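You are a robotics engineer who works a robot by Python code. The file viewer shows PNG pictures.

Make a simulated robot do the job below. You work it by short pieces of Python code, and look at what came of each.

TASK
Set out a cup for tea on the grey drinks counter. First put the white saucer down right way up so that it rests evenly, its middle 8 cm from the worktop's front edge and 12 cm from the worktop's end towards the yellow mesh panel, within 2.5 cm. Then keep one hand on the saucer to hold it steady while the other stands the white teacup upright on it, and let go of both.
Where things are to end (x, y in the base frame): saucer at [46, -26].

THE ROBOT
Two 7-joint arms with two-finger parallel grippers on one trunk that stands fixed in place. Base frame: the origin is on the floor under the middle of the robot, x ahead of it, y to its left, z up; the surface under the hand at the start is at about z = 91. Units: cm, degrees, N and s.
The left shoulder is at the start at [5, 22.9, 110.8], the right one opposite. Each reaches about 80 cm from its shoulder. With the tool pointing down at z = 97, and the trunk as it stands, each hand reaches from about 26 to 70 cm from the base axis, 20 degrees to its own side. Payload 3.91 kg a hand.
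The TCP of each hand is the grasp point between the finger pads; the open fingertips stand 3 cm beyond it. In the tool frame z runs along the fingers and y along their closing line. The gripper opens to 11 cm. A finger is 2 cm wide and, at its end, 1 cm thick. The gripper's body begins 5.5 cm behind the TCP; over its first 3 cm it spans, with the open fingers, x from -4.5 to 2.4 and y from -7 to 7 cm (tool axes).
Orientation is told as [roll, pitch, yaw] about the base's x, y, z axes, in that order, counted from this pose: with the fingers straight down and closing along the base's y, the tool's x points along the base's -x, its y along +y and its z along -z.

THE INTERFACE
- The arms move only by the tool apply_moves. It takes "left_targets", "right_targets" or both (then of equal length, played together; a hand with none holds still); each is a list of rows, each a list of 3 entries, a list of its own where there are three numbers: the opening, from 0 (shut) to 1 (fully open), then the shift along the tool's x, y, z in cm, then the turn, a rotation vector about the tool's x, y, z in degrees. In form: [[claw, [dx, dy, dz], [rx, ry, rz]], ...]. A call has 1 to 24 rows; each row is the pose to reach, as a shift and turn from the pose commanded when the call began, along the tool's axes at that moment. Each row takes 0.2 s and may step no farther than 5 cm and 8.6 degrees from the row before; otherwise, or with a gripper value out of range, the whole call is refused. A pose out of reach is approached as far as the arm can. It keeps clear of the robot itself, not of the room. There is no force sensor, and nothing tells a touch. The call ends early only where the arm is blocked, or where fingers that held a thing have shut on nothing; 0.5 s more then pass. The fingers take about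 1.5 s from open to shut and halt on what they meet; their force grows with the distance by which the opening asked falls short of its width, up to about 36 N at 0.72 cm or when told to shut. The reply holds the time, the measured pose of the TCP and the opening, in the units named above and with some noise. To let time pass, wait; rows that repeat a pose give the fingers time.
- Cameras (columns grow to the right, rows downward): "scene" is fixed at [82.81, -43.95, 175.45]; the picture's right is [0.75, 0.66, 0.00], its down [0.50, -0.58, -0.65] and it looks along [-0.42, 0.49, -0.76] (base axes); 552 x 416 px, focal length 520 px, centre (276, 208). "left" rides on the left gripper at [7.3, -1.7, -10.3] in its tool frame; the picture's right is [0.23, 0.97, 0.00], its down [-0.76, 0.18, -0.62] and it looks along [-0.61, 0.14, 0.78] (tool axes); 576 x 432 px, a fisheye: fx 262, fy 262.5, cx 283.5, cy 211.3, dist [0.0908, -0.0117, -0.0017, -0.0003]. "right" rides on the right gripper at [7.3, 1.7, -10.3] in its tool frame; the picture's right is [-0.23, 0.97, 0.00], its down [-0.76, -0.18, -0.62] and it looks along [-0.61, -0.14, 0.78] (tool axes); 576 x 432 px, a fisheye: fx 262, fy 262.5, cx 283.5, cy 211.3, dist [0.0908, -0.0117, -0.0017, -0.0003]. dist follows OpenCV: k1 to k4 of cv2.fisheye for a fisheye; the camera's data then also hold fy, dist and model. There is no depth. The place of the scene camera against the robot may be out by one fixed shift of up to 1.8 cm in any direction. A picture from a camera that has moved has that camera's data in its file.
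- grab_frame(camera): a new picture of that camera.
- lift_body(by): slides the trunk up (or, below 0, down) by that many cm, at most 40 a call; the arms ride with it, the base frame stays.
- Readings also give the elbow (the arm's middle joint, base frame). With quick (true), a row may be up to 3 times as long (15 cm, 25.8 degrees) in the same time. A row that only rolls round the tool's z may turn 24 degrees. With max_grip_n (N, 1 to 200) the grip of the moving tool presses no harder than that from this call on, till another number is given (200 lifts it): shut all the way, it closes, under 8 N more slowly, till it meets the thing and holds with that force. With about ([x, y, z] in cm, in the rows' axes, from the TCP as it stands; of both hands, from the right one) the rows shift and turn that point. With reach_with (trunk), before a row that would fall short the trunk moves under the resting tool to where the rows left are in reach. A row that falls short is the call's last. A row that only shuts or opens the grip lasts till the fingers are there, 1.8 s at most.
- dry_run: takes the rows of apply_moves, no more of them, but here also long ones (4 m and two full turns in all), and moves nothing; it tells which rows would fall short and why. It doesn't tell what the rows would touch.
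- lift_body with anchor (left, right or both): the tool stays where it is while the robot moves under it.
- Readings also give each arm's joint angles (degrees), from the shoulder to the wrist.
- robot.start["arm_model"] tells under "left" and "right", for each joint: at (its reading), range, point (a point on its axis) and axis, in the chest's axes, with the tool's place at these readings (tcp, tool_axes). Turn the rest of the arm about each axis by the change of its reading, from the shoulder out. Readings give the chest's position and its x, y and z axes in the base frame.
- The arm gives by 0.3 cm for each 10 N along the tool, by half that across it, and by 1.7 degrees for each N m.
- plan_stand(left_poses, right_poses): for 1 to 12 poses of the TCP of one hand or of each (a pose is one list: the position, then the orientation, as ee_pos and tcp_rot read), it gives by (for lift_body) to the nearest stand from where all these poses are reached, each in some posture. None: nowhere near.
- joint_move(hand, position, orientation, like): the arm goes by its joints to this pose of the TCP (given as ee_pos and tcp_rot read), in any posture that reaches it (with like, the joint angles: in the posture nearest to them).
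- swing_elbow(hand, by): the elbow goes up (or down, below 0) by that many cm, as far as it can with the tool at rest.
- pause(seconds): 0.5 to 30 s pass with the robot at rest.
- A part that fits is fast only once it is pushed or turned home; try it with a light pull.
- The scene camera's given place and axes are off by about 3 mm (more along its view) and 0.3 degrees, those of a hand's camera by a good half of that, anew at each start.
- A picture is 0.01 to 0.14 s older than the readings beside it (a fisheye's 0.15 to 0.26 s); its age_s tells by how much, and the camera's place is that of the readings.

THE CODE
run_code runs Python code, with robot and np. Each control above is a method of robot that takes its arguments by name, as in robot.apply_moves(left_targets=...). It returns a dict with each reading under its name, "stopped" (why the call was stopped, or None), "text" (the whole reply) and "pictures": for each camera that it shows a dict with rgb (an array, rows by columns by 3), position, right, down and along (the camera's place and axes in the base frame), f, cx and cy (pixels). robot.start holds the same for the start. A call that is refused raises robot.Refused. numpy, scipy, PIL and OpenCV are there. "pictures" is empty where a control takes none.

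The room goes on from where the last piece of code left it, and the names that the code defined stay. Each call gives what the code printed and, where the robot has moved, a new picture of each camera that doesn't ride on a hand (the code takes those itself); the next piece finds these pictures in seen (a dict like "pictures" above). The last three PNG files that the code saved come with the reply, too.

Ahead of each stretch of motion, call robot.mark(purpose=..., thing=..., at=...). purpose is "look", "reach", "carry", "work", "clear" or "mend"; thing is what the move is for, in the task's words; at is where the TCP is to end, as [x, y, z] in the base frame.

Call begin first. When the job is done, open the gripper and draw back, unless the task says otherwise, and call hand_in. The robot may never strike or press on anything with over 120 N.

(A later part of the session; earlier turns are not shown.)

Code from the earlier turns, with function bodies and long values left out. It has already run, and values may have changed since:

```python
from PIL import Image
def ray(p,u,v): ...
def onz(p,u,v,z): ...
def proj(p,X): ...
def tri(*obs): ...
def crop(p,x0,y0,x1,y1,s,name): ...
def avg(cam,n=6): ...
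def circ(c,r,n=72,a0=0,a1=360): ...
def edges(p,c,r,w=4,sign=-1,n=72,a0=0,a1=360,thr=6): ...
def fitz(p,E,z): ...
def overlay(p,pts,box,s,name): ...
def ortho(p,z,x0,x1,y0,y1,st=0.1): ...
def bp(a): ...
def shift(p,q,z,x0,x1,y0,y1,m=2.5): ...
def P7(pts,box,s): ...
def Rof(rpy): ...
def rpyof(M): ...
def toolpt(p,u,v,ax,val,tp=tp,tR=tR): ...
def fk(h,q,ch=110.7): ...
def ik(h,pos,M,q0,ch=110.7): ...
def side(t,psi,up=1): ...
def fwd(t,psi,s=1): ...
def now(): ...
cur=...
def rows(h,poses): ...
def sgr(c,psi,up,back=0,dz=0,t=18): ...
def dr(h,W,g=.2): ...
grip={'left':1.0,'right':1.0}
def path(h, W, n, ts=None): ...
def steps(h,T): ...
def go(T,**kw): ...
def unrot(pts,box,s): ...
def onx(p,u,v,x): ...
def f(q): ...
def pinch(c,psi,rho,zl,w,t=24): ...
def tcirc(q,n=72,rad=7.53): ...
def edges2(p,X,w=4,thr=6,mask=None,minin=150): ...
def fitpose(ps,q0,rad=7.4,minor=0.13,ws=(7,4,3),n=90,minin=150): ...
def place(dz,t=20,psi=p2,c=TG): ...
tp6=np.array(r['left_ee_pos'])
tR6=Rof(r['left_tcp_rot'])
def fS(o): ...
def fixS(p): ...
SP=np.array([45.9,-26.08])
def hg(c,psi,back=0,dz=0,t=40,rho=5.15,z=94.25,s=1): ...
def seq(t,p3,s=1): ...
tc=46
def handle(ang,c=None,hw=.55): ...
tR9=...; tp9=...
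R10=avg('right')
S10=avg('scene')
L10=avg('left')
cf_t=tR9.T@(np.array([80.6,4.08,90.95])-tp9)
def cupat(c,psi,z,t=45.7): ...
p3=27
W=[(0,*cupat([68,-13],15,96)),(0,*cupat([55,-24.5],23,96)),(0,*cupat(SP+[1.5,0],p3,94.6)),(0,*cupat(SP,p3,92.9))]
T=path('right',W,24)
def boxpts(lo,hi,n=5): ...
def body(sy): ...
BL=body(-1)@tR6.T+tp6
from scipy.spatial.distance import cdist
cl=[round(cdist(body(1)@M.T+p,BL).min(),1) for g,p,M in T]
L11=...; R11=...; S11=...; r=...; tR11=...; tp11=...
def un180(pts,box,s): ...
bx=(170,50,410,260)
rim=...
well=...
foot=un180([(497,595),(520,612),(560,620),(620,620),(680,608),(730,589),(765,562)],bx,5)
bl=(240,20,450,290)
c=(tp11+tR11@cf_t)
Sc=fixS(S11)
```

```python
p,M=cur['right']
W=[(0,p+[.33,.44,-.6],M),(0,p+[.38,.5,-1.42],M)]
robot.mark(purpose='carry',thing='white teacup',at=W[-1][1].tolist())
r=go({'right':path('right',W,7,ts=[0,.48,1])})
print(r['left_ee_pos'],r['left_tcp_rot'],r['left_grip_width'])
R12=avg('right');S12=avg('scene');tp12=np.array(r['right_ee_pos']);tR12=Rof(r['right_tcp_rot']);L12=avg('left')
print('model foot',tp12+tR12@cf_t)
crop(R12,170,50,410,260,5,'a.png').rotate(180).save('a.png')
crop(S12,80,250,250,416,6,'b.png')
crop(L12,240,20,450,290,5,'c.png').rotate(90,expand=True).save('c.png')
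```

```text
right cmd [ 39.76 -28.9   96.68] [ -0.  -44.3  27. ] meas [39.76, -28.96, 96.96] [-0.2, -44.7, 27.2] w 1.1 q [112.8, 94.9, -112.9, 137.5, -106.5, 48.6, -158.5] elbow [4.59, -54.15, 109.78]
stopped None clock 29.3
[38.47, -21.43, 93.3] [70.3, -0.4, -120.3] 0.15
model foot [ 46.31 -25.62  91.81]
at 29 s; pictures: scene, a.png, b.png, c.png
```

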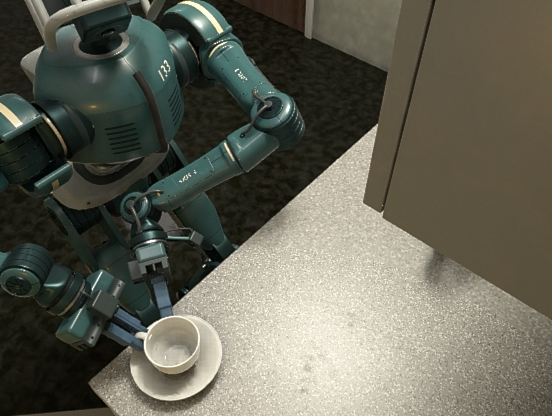

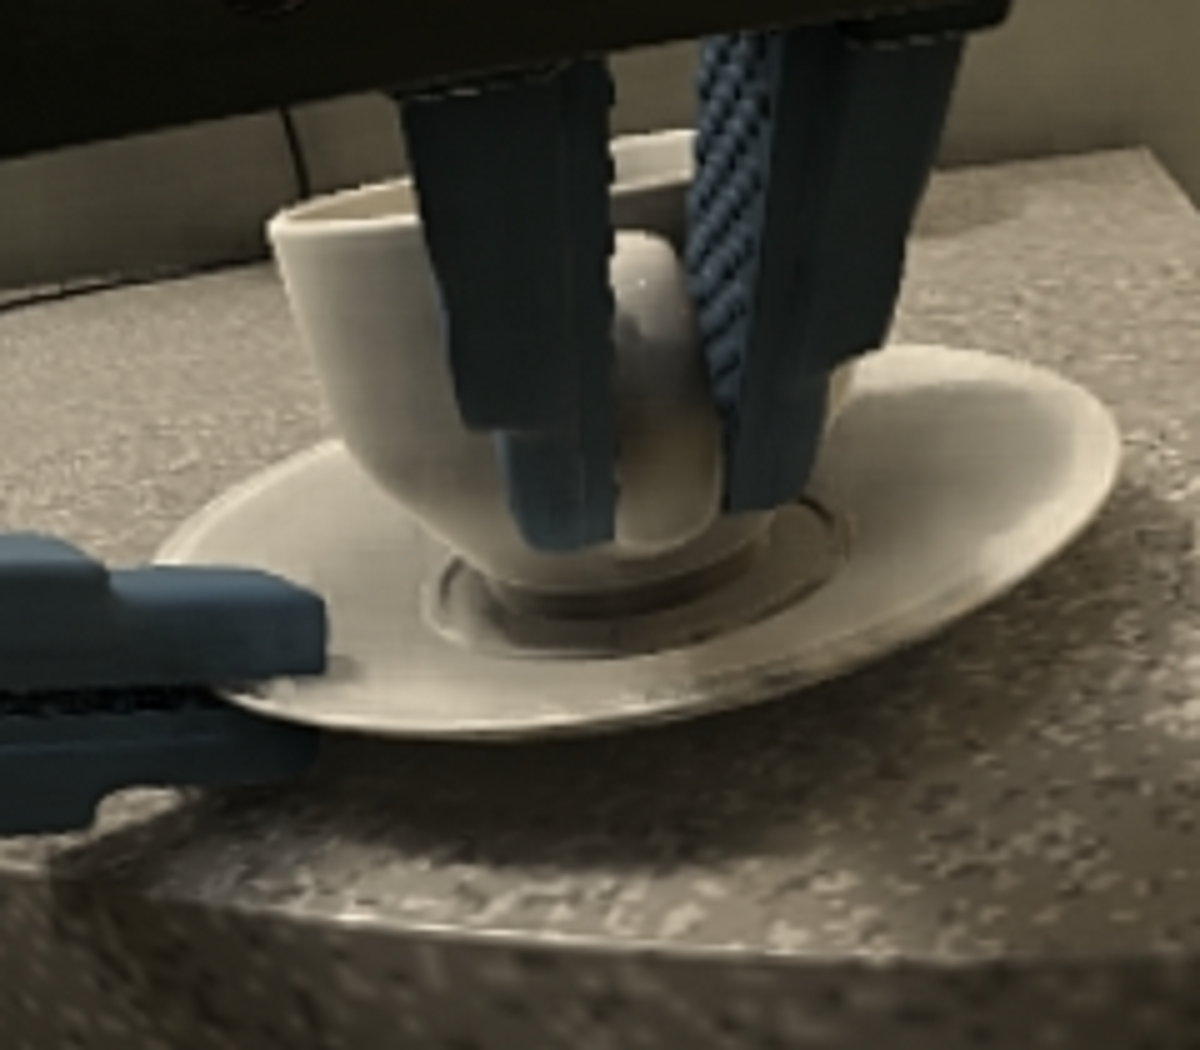

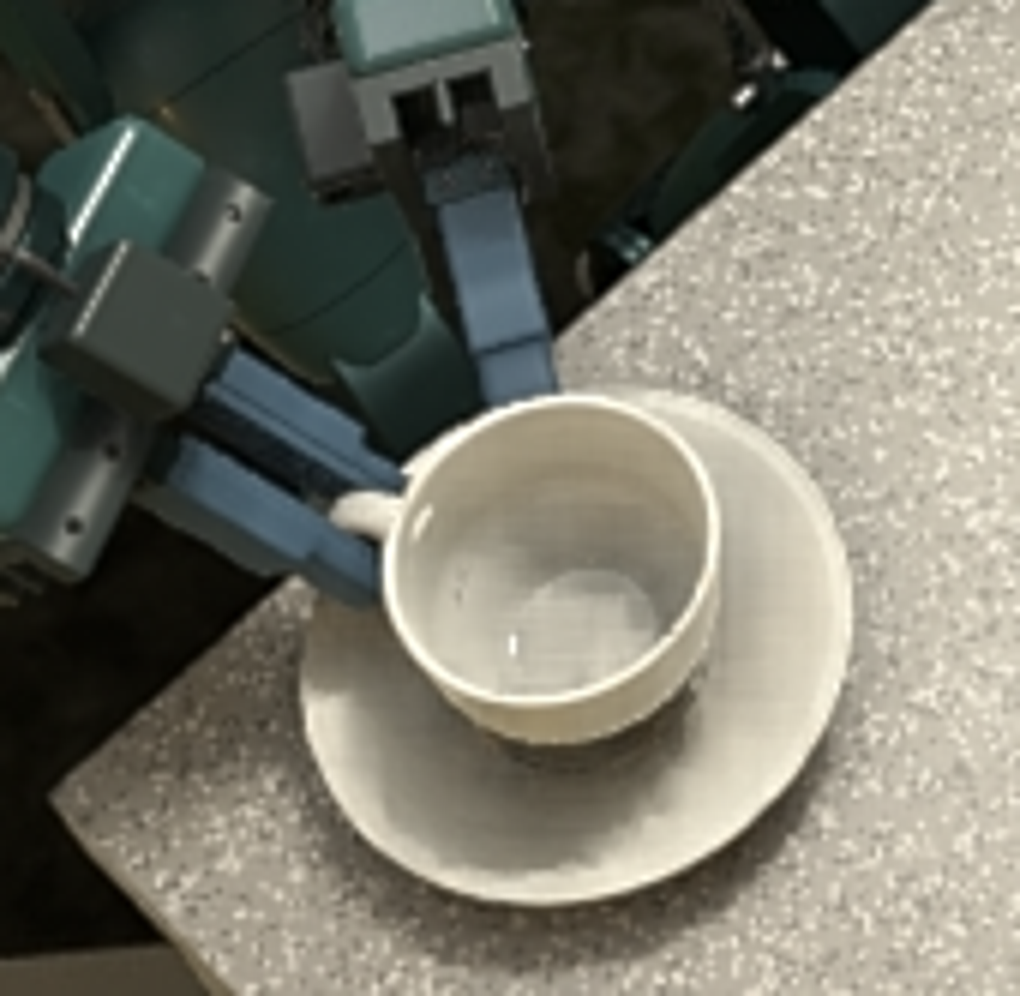

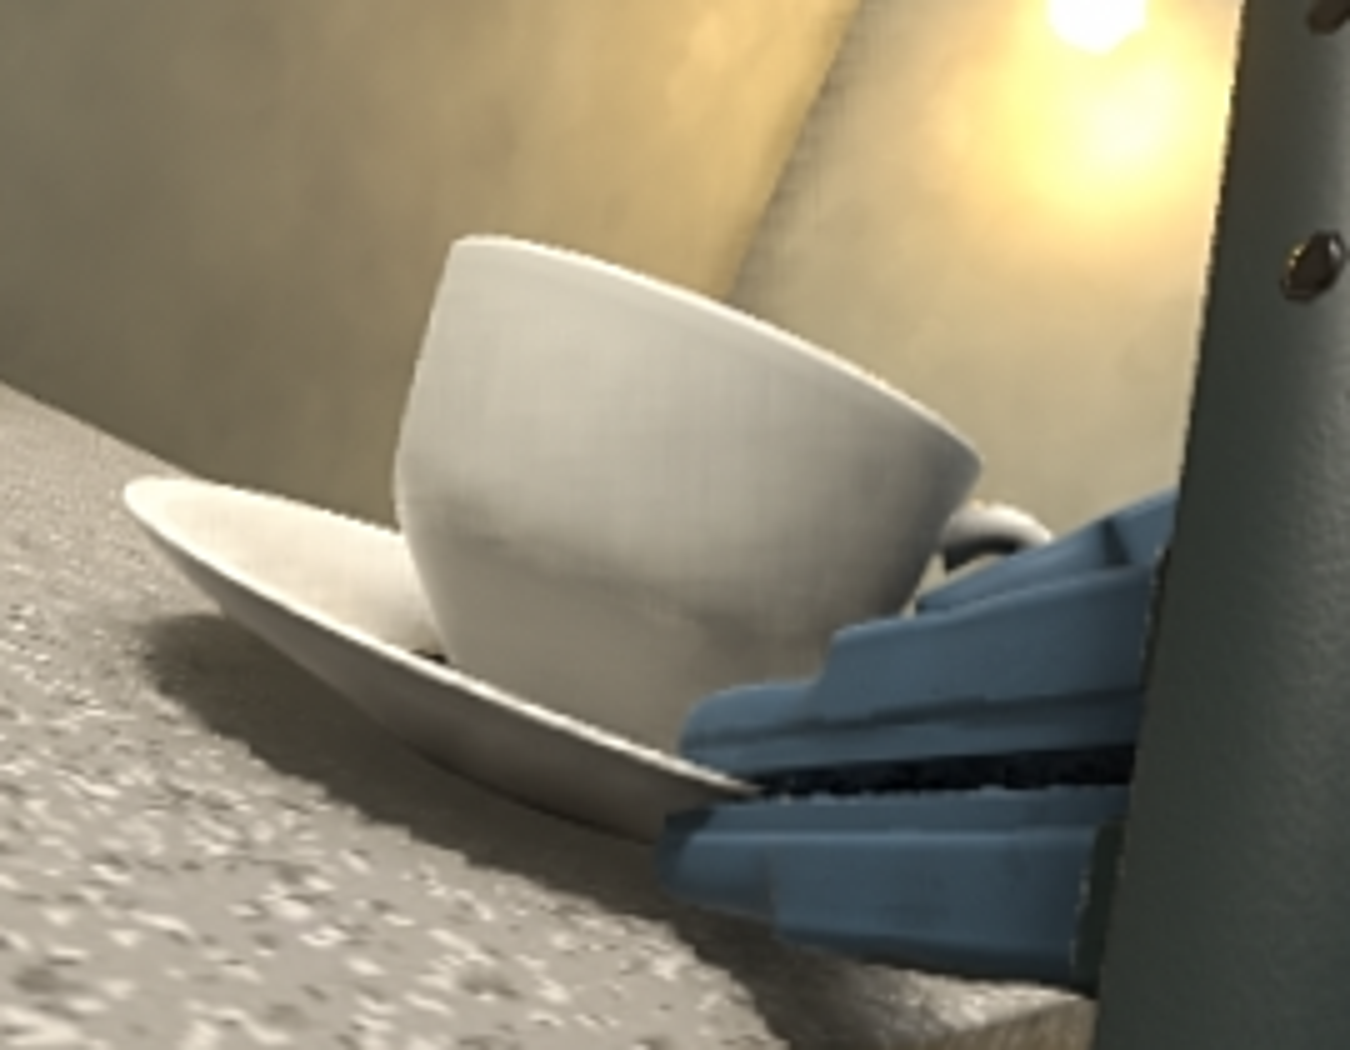

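```python
p,M=cur['right']
g=.27
W=[(g,p-2.5*M[:,2]+[0,0,.8],M),(g+.05,p-5.5*M[:,2]+[0,-1.5,4.5],fwd(50,26)),(g+.2,p+[-4,-8,14],fwd(58,24))]
grip['right']=g;T=path('right',W,10);grip['right']=0
d=robot.dry_run(right_targets=rows('right',T))['text'];print(d,steps('right',T))
cl=[round(cdist(body(1)@M_.T+p_,BL).min(),1) for g_,p_,M_ in T];print(cl)
if 'every row' in d and min(cl)>2:
    robot.mark(purpose='clear',thing='white teacup',at=W[-1][1].tolist())
    r=go({'right':[(g,p,M)]})
    if r['right_grip_width']>2.2:
        r=go({'right':T})
    print(r['left_ee_pos'],r['left_tcp_rot'],r['left_grip_width'])
    R13=avg('right');S13=avg('scene');L13=avg('left')
    crop(R13,0,0,576,432,2,'a.png').rotate(180).save('a.png')
    crop(S13,80,250,250,416,6,'b.png')
    crop(L13,240,20,450,290,5,'c.png').rotate(90,expand=True).save('c.png')
```

```text
every row is in reach (np.float64(2.347343769205408), np.float64(2.219092035469956))
[np.float64(2.6), np.float64(3.7), np.float64(5.2), np.float64(7.0), np.float64(7.8), np.float64(9.1), np.float64(10.9), np.float64(12.6), np.float64(14.0), np.float64(14.8)]
right cmd [ 39.76 -28.9   96.68] [ -0.  -44.3  27. ] meas [39.76, -28.9, 96.68] [-0.3, -44.2, 27.3] w 2.99 q [112.6, 94.6, -113.0, 137.5, -106.7, 48.9, -158.2] elbow [4.6, -53.9, 109.78]
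stopped None clock 29.9
right cmd [ 35.76 -36.9  110.68] [  0. -32.  24.] meas [35.77, -36.8, 110.65] [-0.1, -31.9, 24.0] w 5.22 q [129.0, 94.1, -92.3, 123.5, -75.8, 90.0, -170.4] elbow [4.96, -53.91, 110.54]
stopped None clock 32.7
[38.46, -21.42, 93.28] [70.2, -0.2, -120.3] 0.15
at 33 s; pictures: scene, a.png, b.png, c.png
```

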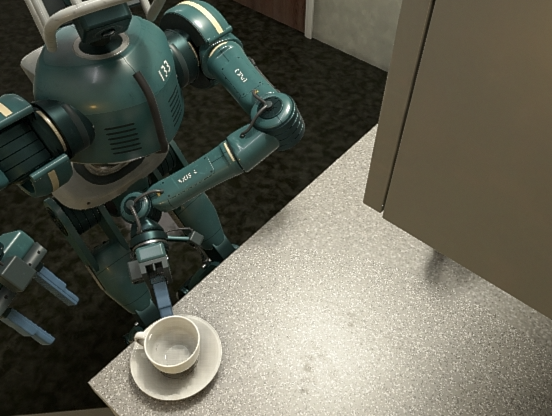

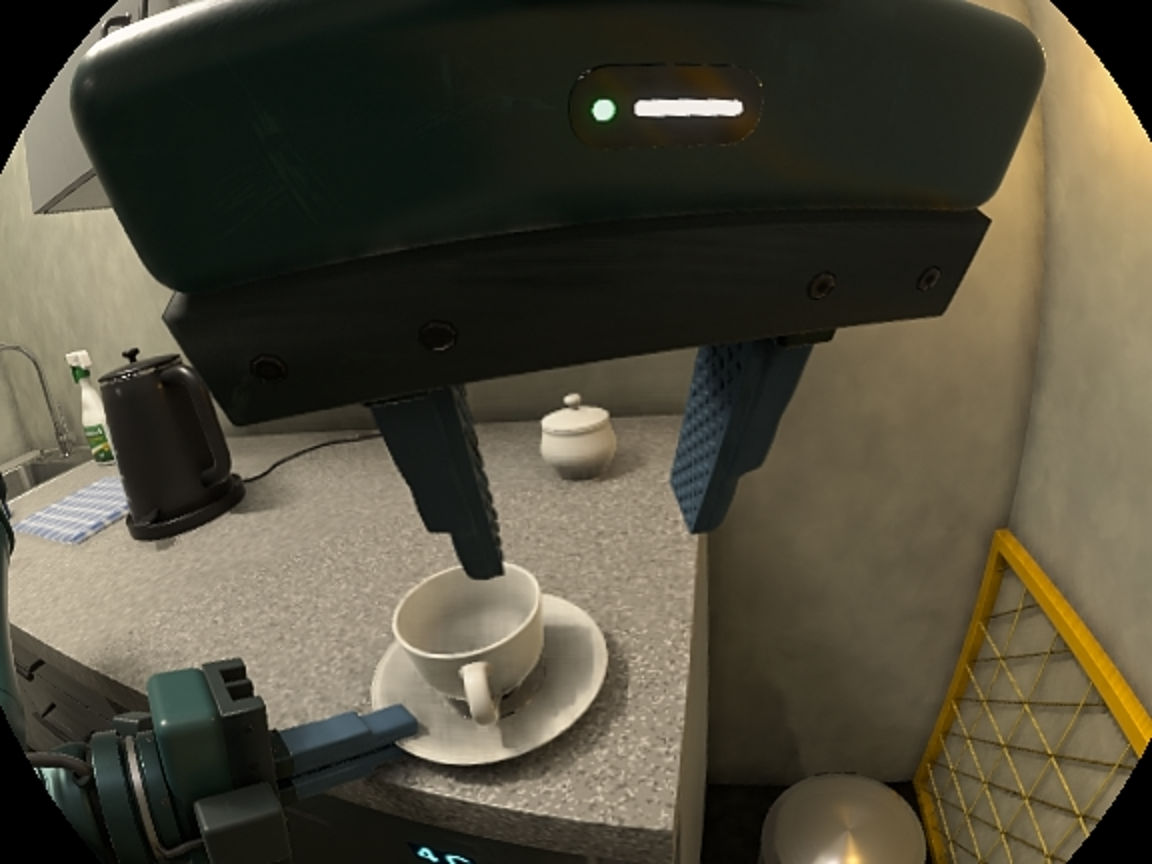

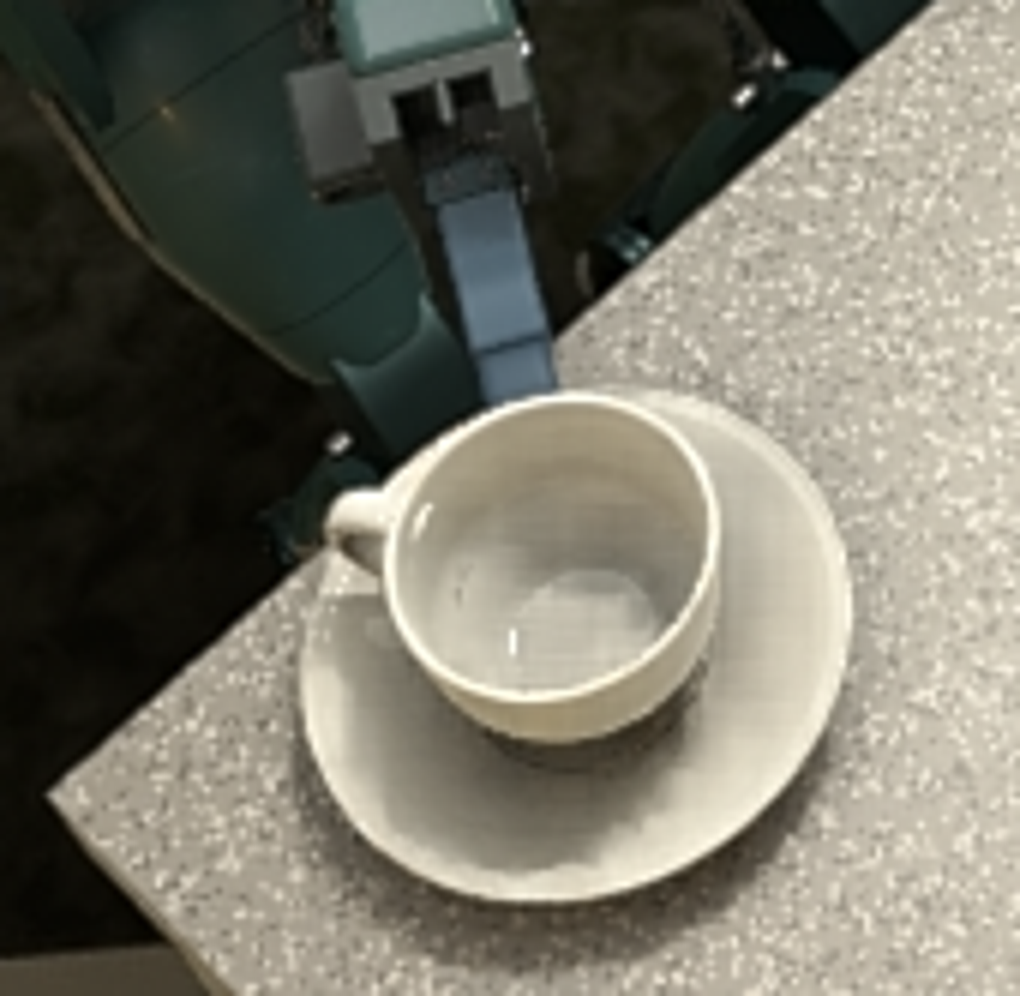

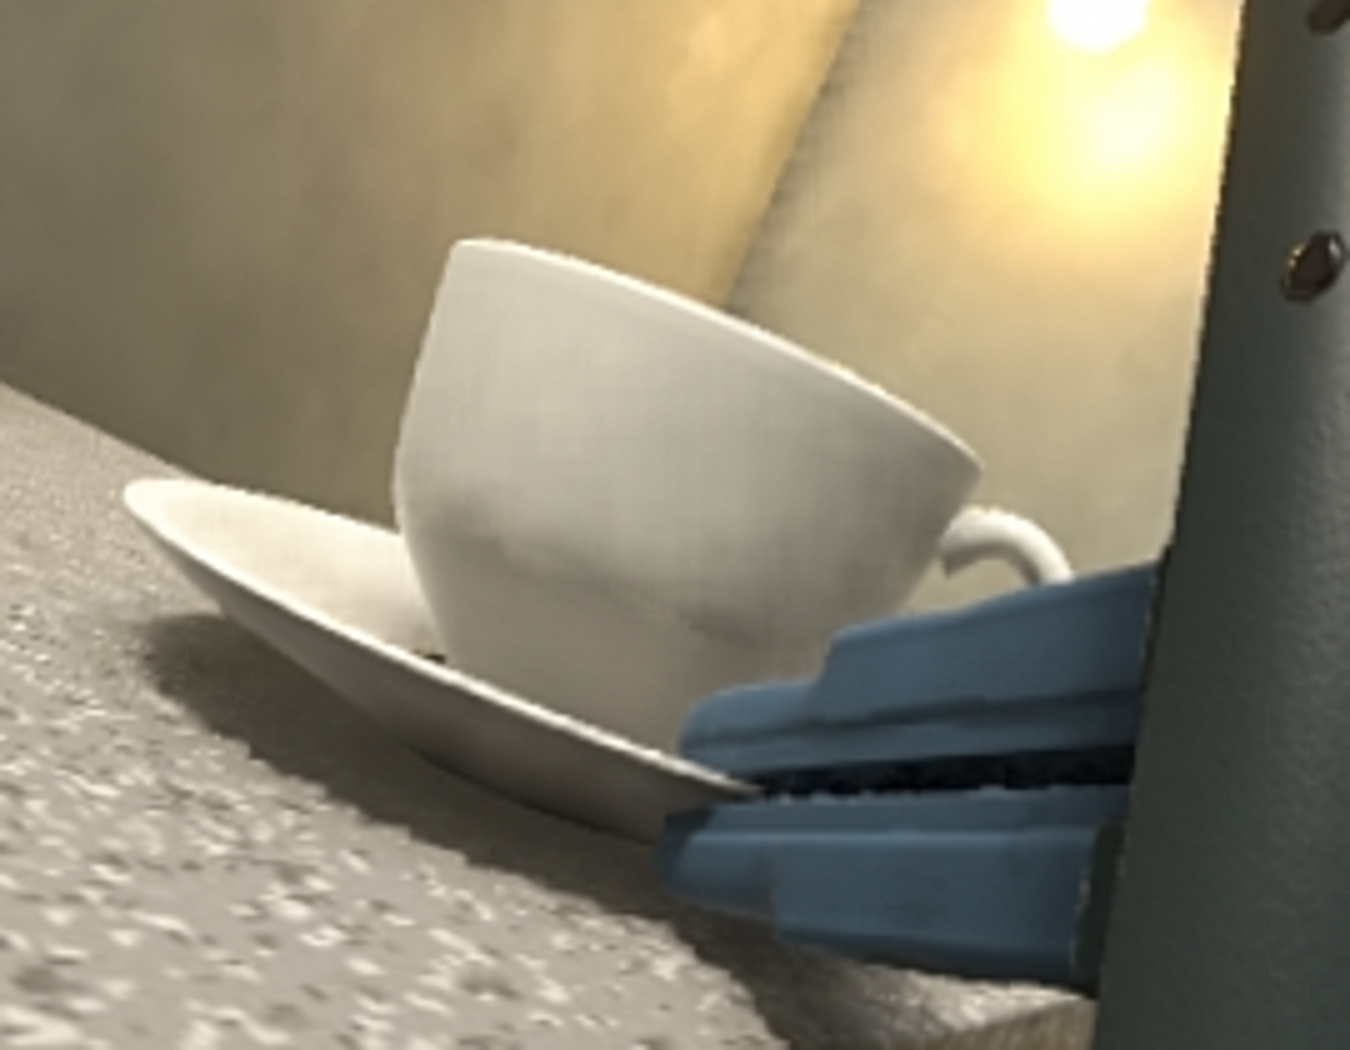

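```python
p,M=cur['left'];g=1.28/11;up=np.array([0,0,1.])
T0=[(g,p+.06*up,M),(g,p+.16*up,M),(g,p+.2*up,M)]
sv=cur['left'];cur['left']=(T0[-1][1],M);grip['left']=g
W=[(g,p+.2*up-3.0*M[:,2],M),(g+.04,p+[-3.2,5,4.5],side(26,-27)),(.5,p+[-3,13,12],side(38,-20))]
T=T0+path('left',W,14,ts=[0,.33,.6,1]);cur['left']=sv;grip['left']=0
print(steps('left',T))
for g_,p_,M_ in T:
    lo=p_+[-.2,.08,0]+3*M_[:,2]-g_*5.5*M_[:,1];print(round(np.hypot(*(lo[:2]-SP)),2),round(lo[2],2),end=' | ')
robot.mark(purpose='clear',thing='white saucer',at=W[-1][1].tolist())
r=go({'left':T})
R14=avg('right');S14=avg('scene');L14=avg('left')
Sc=fixS(S14)
E=edges(Sc,[*SP,93.0],7.5,3,a0=-110,a1=120);print('saucer',fitz(Sc,E,93.0))
E=edges(Sc,[*SP,97.85],4.42,3);print('cup rim',fitz(Sc,E,97.85))
print('corner',onz(Sc,87.7,382.2,90.95))
overlay(R14,[(proj(R14,circ([*SP,93.05],7.5,48)),(255,0,0)),(proj(R14,circ([*SP,97.85],4.42,36)),(0,0,255))],(200,0,440,200),5,'a.png');Image.open('a.png').rotate(180).save('a.png')
crop(S14,80,280,250,416,6,'b.png')
crop(L14,0,0,576,432,2,'c.png').rotate(90,expand=True).save('c.png')
```

```text
(np.float64(2.2497282630294078), np.float64(3.1436364408518678))
6.17 91.71 | 6.17 91.81 | 6.17 91.85 | 6.42 91.86 | 6.85 91.92 | 7.44 92.08 | 8.13 92.37 | 8.83 92.77 | 9.63 93.4 | 10.81 94.45 | 12.11 95.66 | 13.47 96.84 | 15.03 97.99 | 16.63 99.07 | 18.1 100.03 | 19.27 100.79 | 19.99 101.27 | left cmd [ 35.67  -8.5  105.28] [  52.    0. -110.] meas [35.58, -8.62, 105.25] [51.9, -0.2, -110.6] w 5.48 q [103.1, 4.9, -85.4, 125.4, 52.7, -96.1, 8.8] elbow [35.08, 23.42, 117.84]
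stopped None clock 36.7
saucer (array([ 46.04, -26.09,   7.55]), np.float64(0.01831901274169967))
cup rim (array([ 45.98, -25.93,   4.44]), np.float64(0.03377026778020209))
corner [ 37.84 -38.35  90.95]
at 37 s; pictures: scene, a.png, b.png, c.png
```

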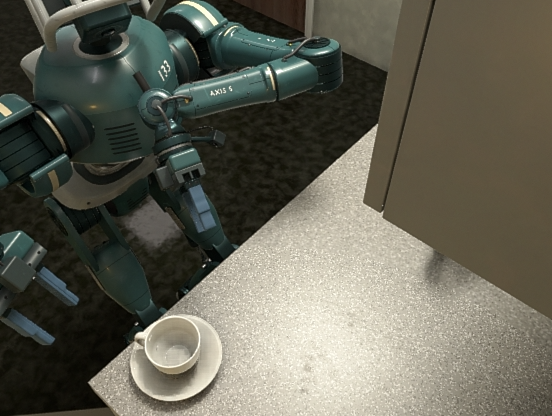

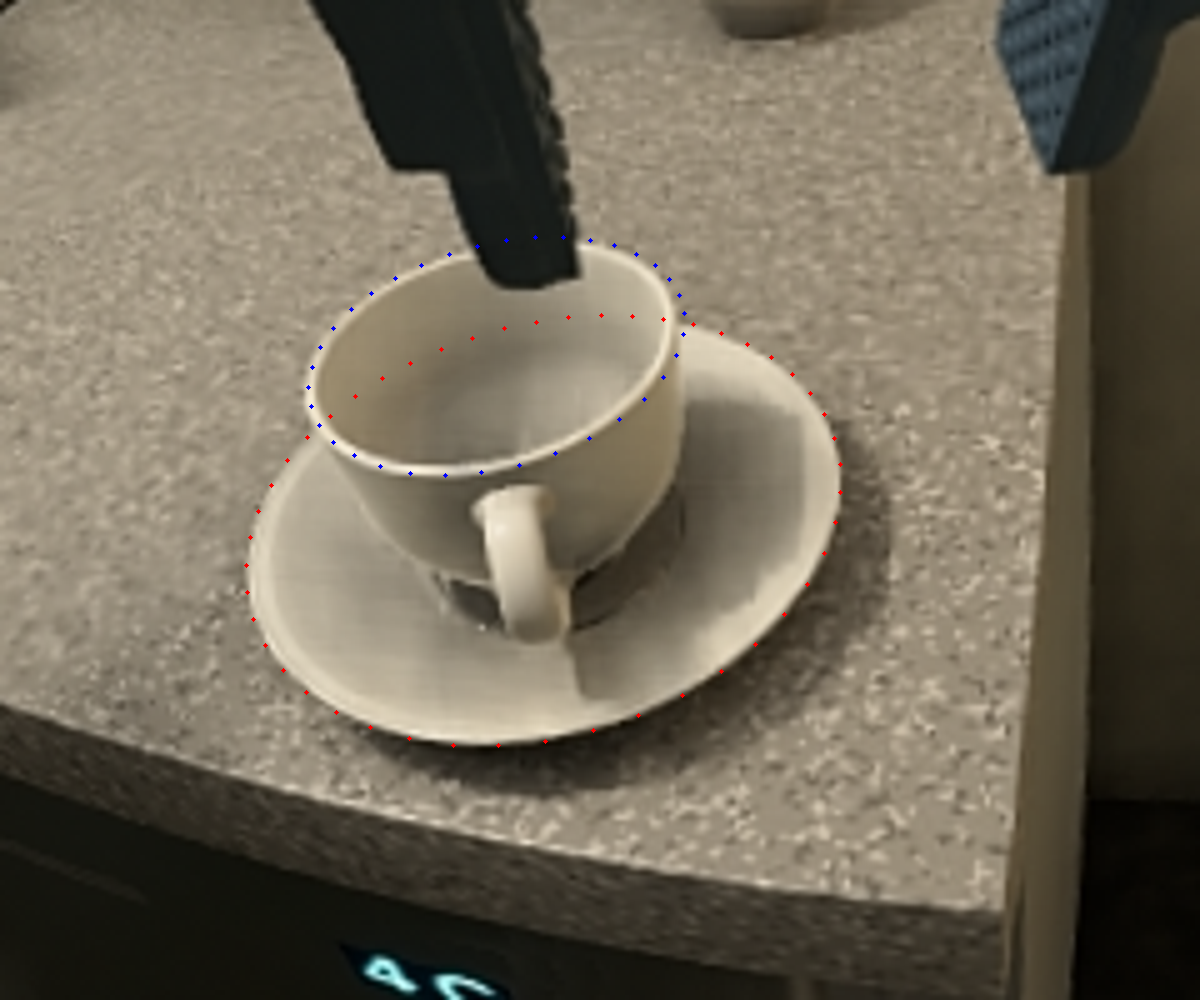

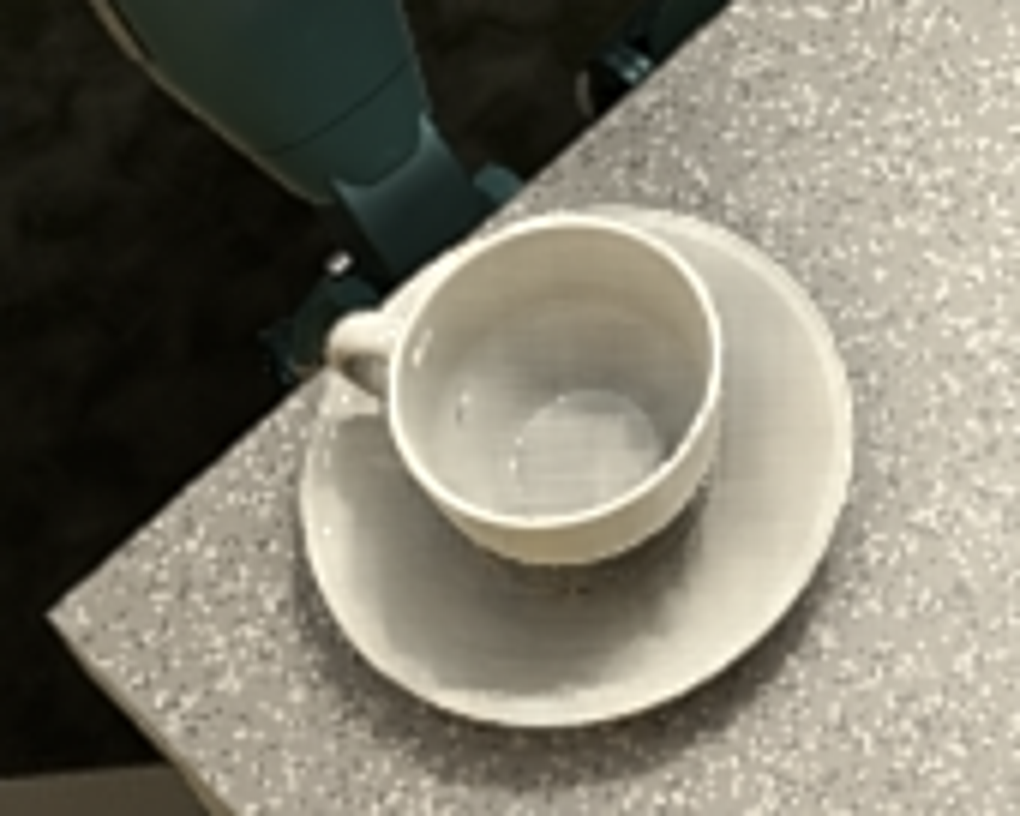

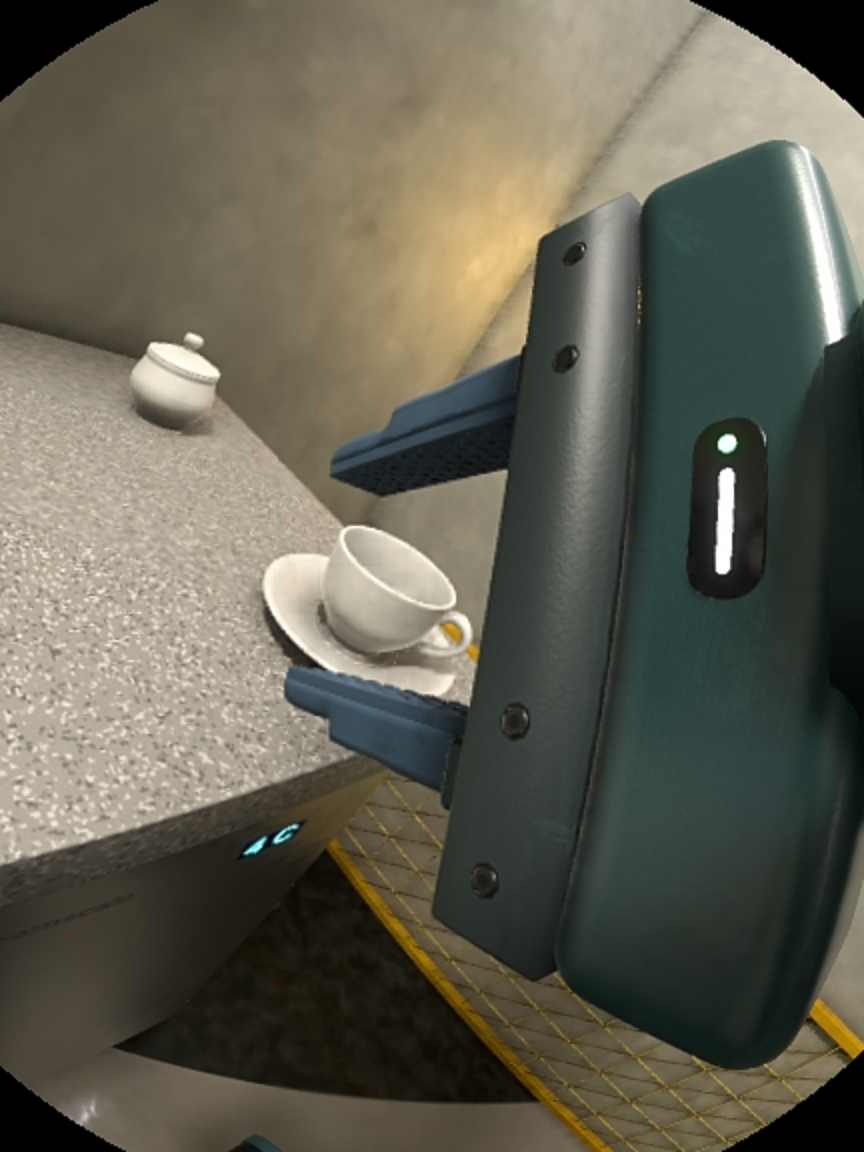

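Request:
hand_in()

```text
Handed in.
```

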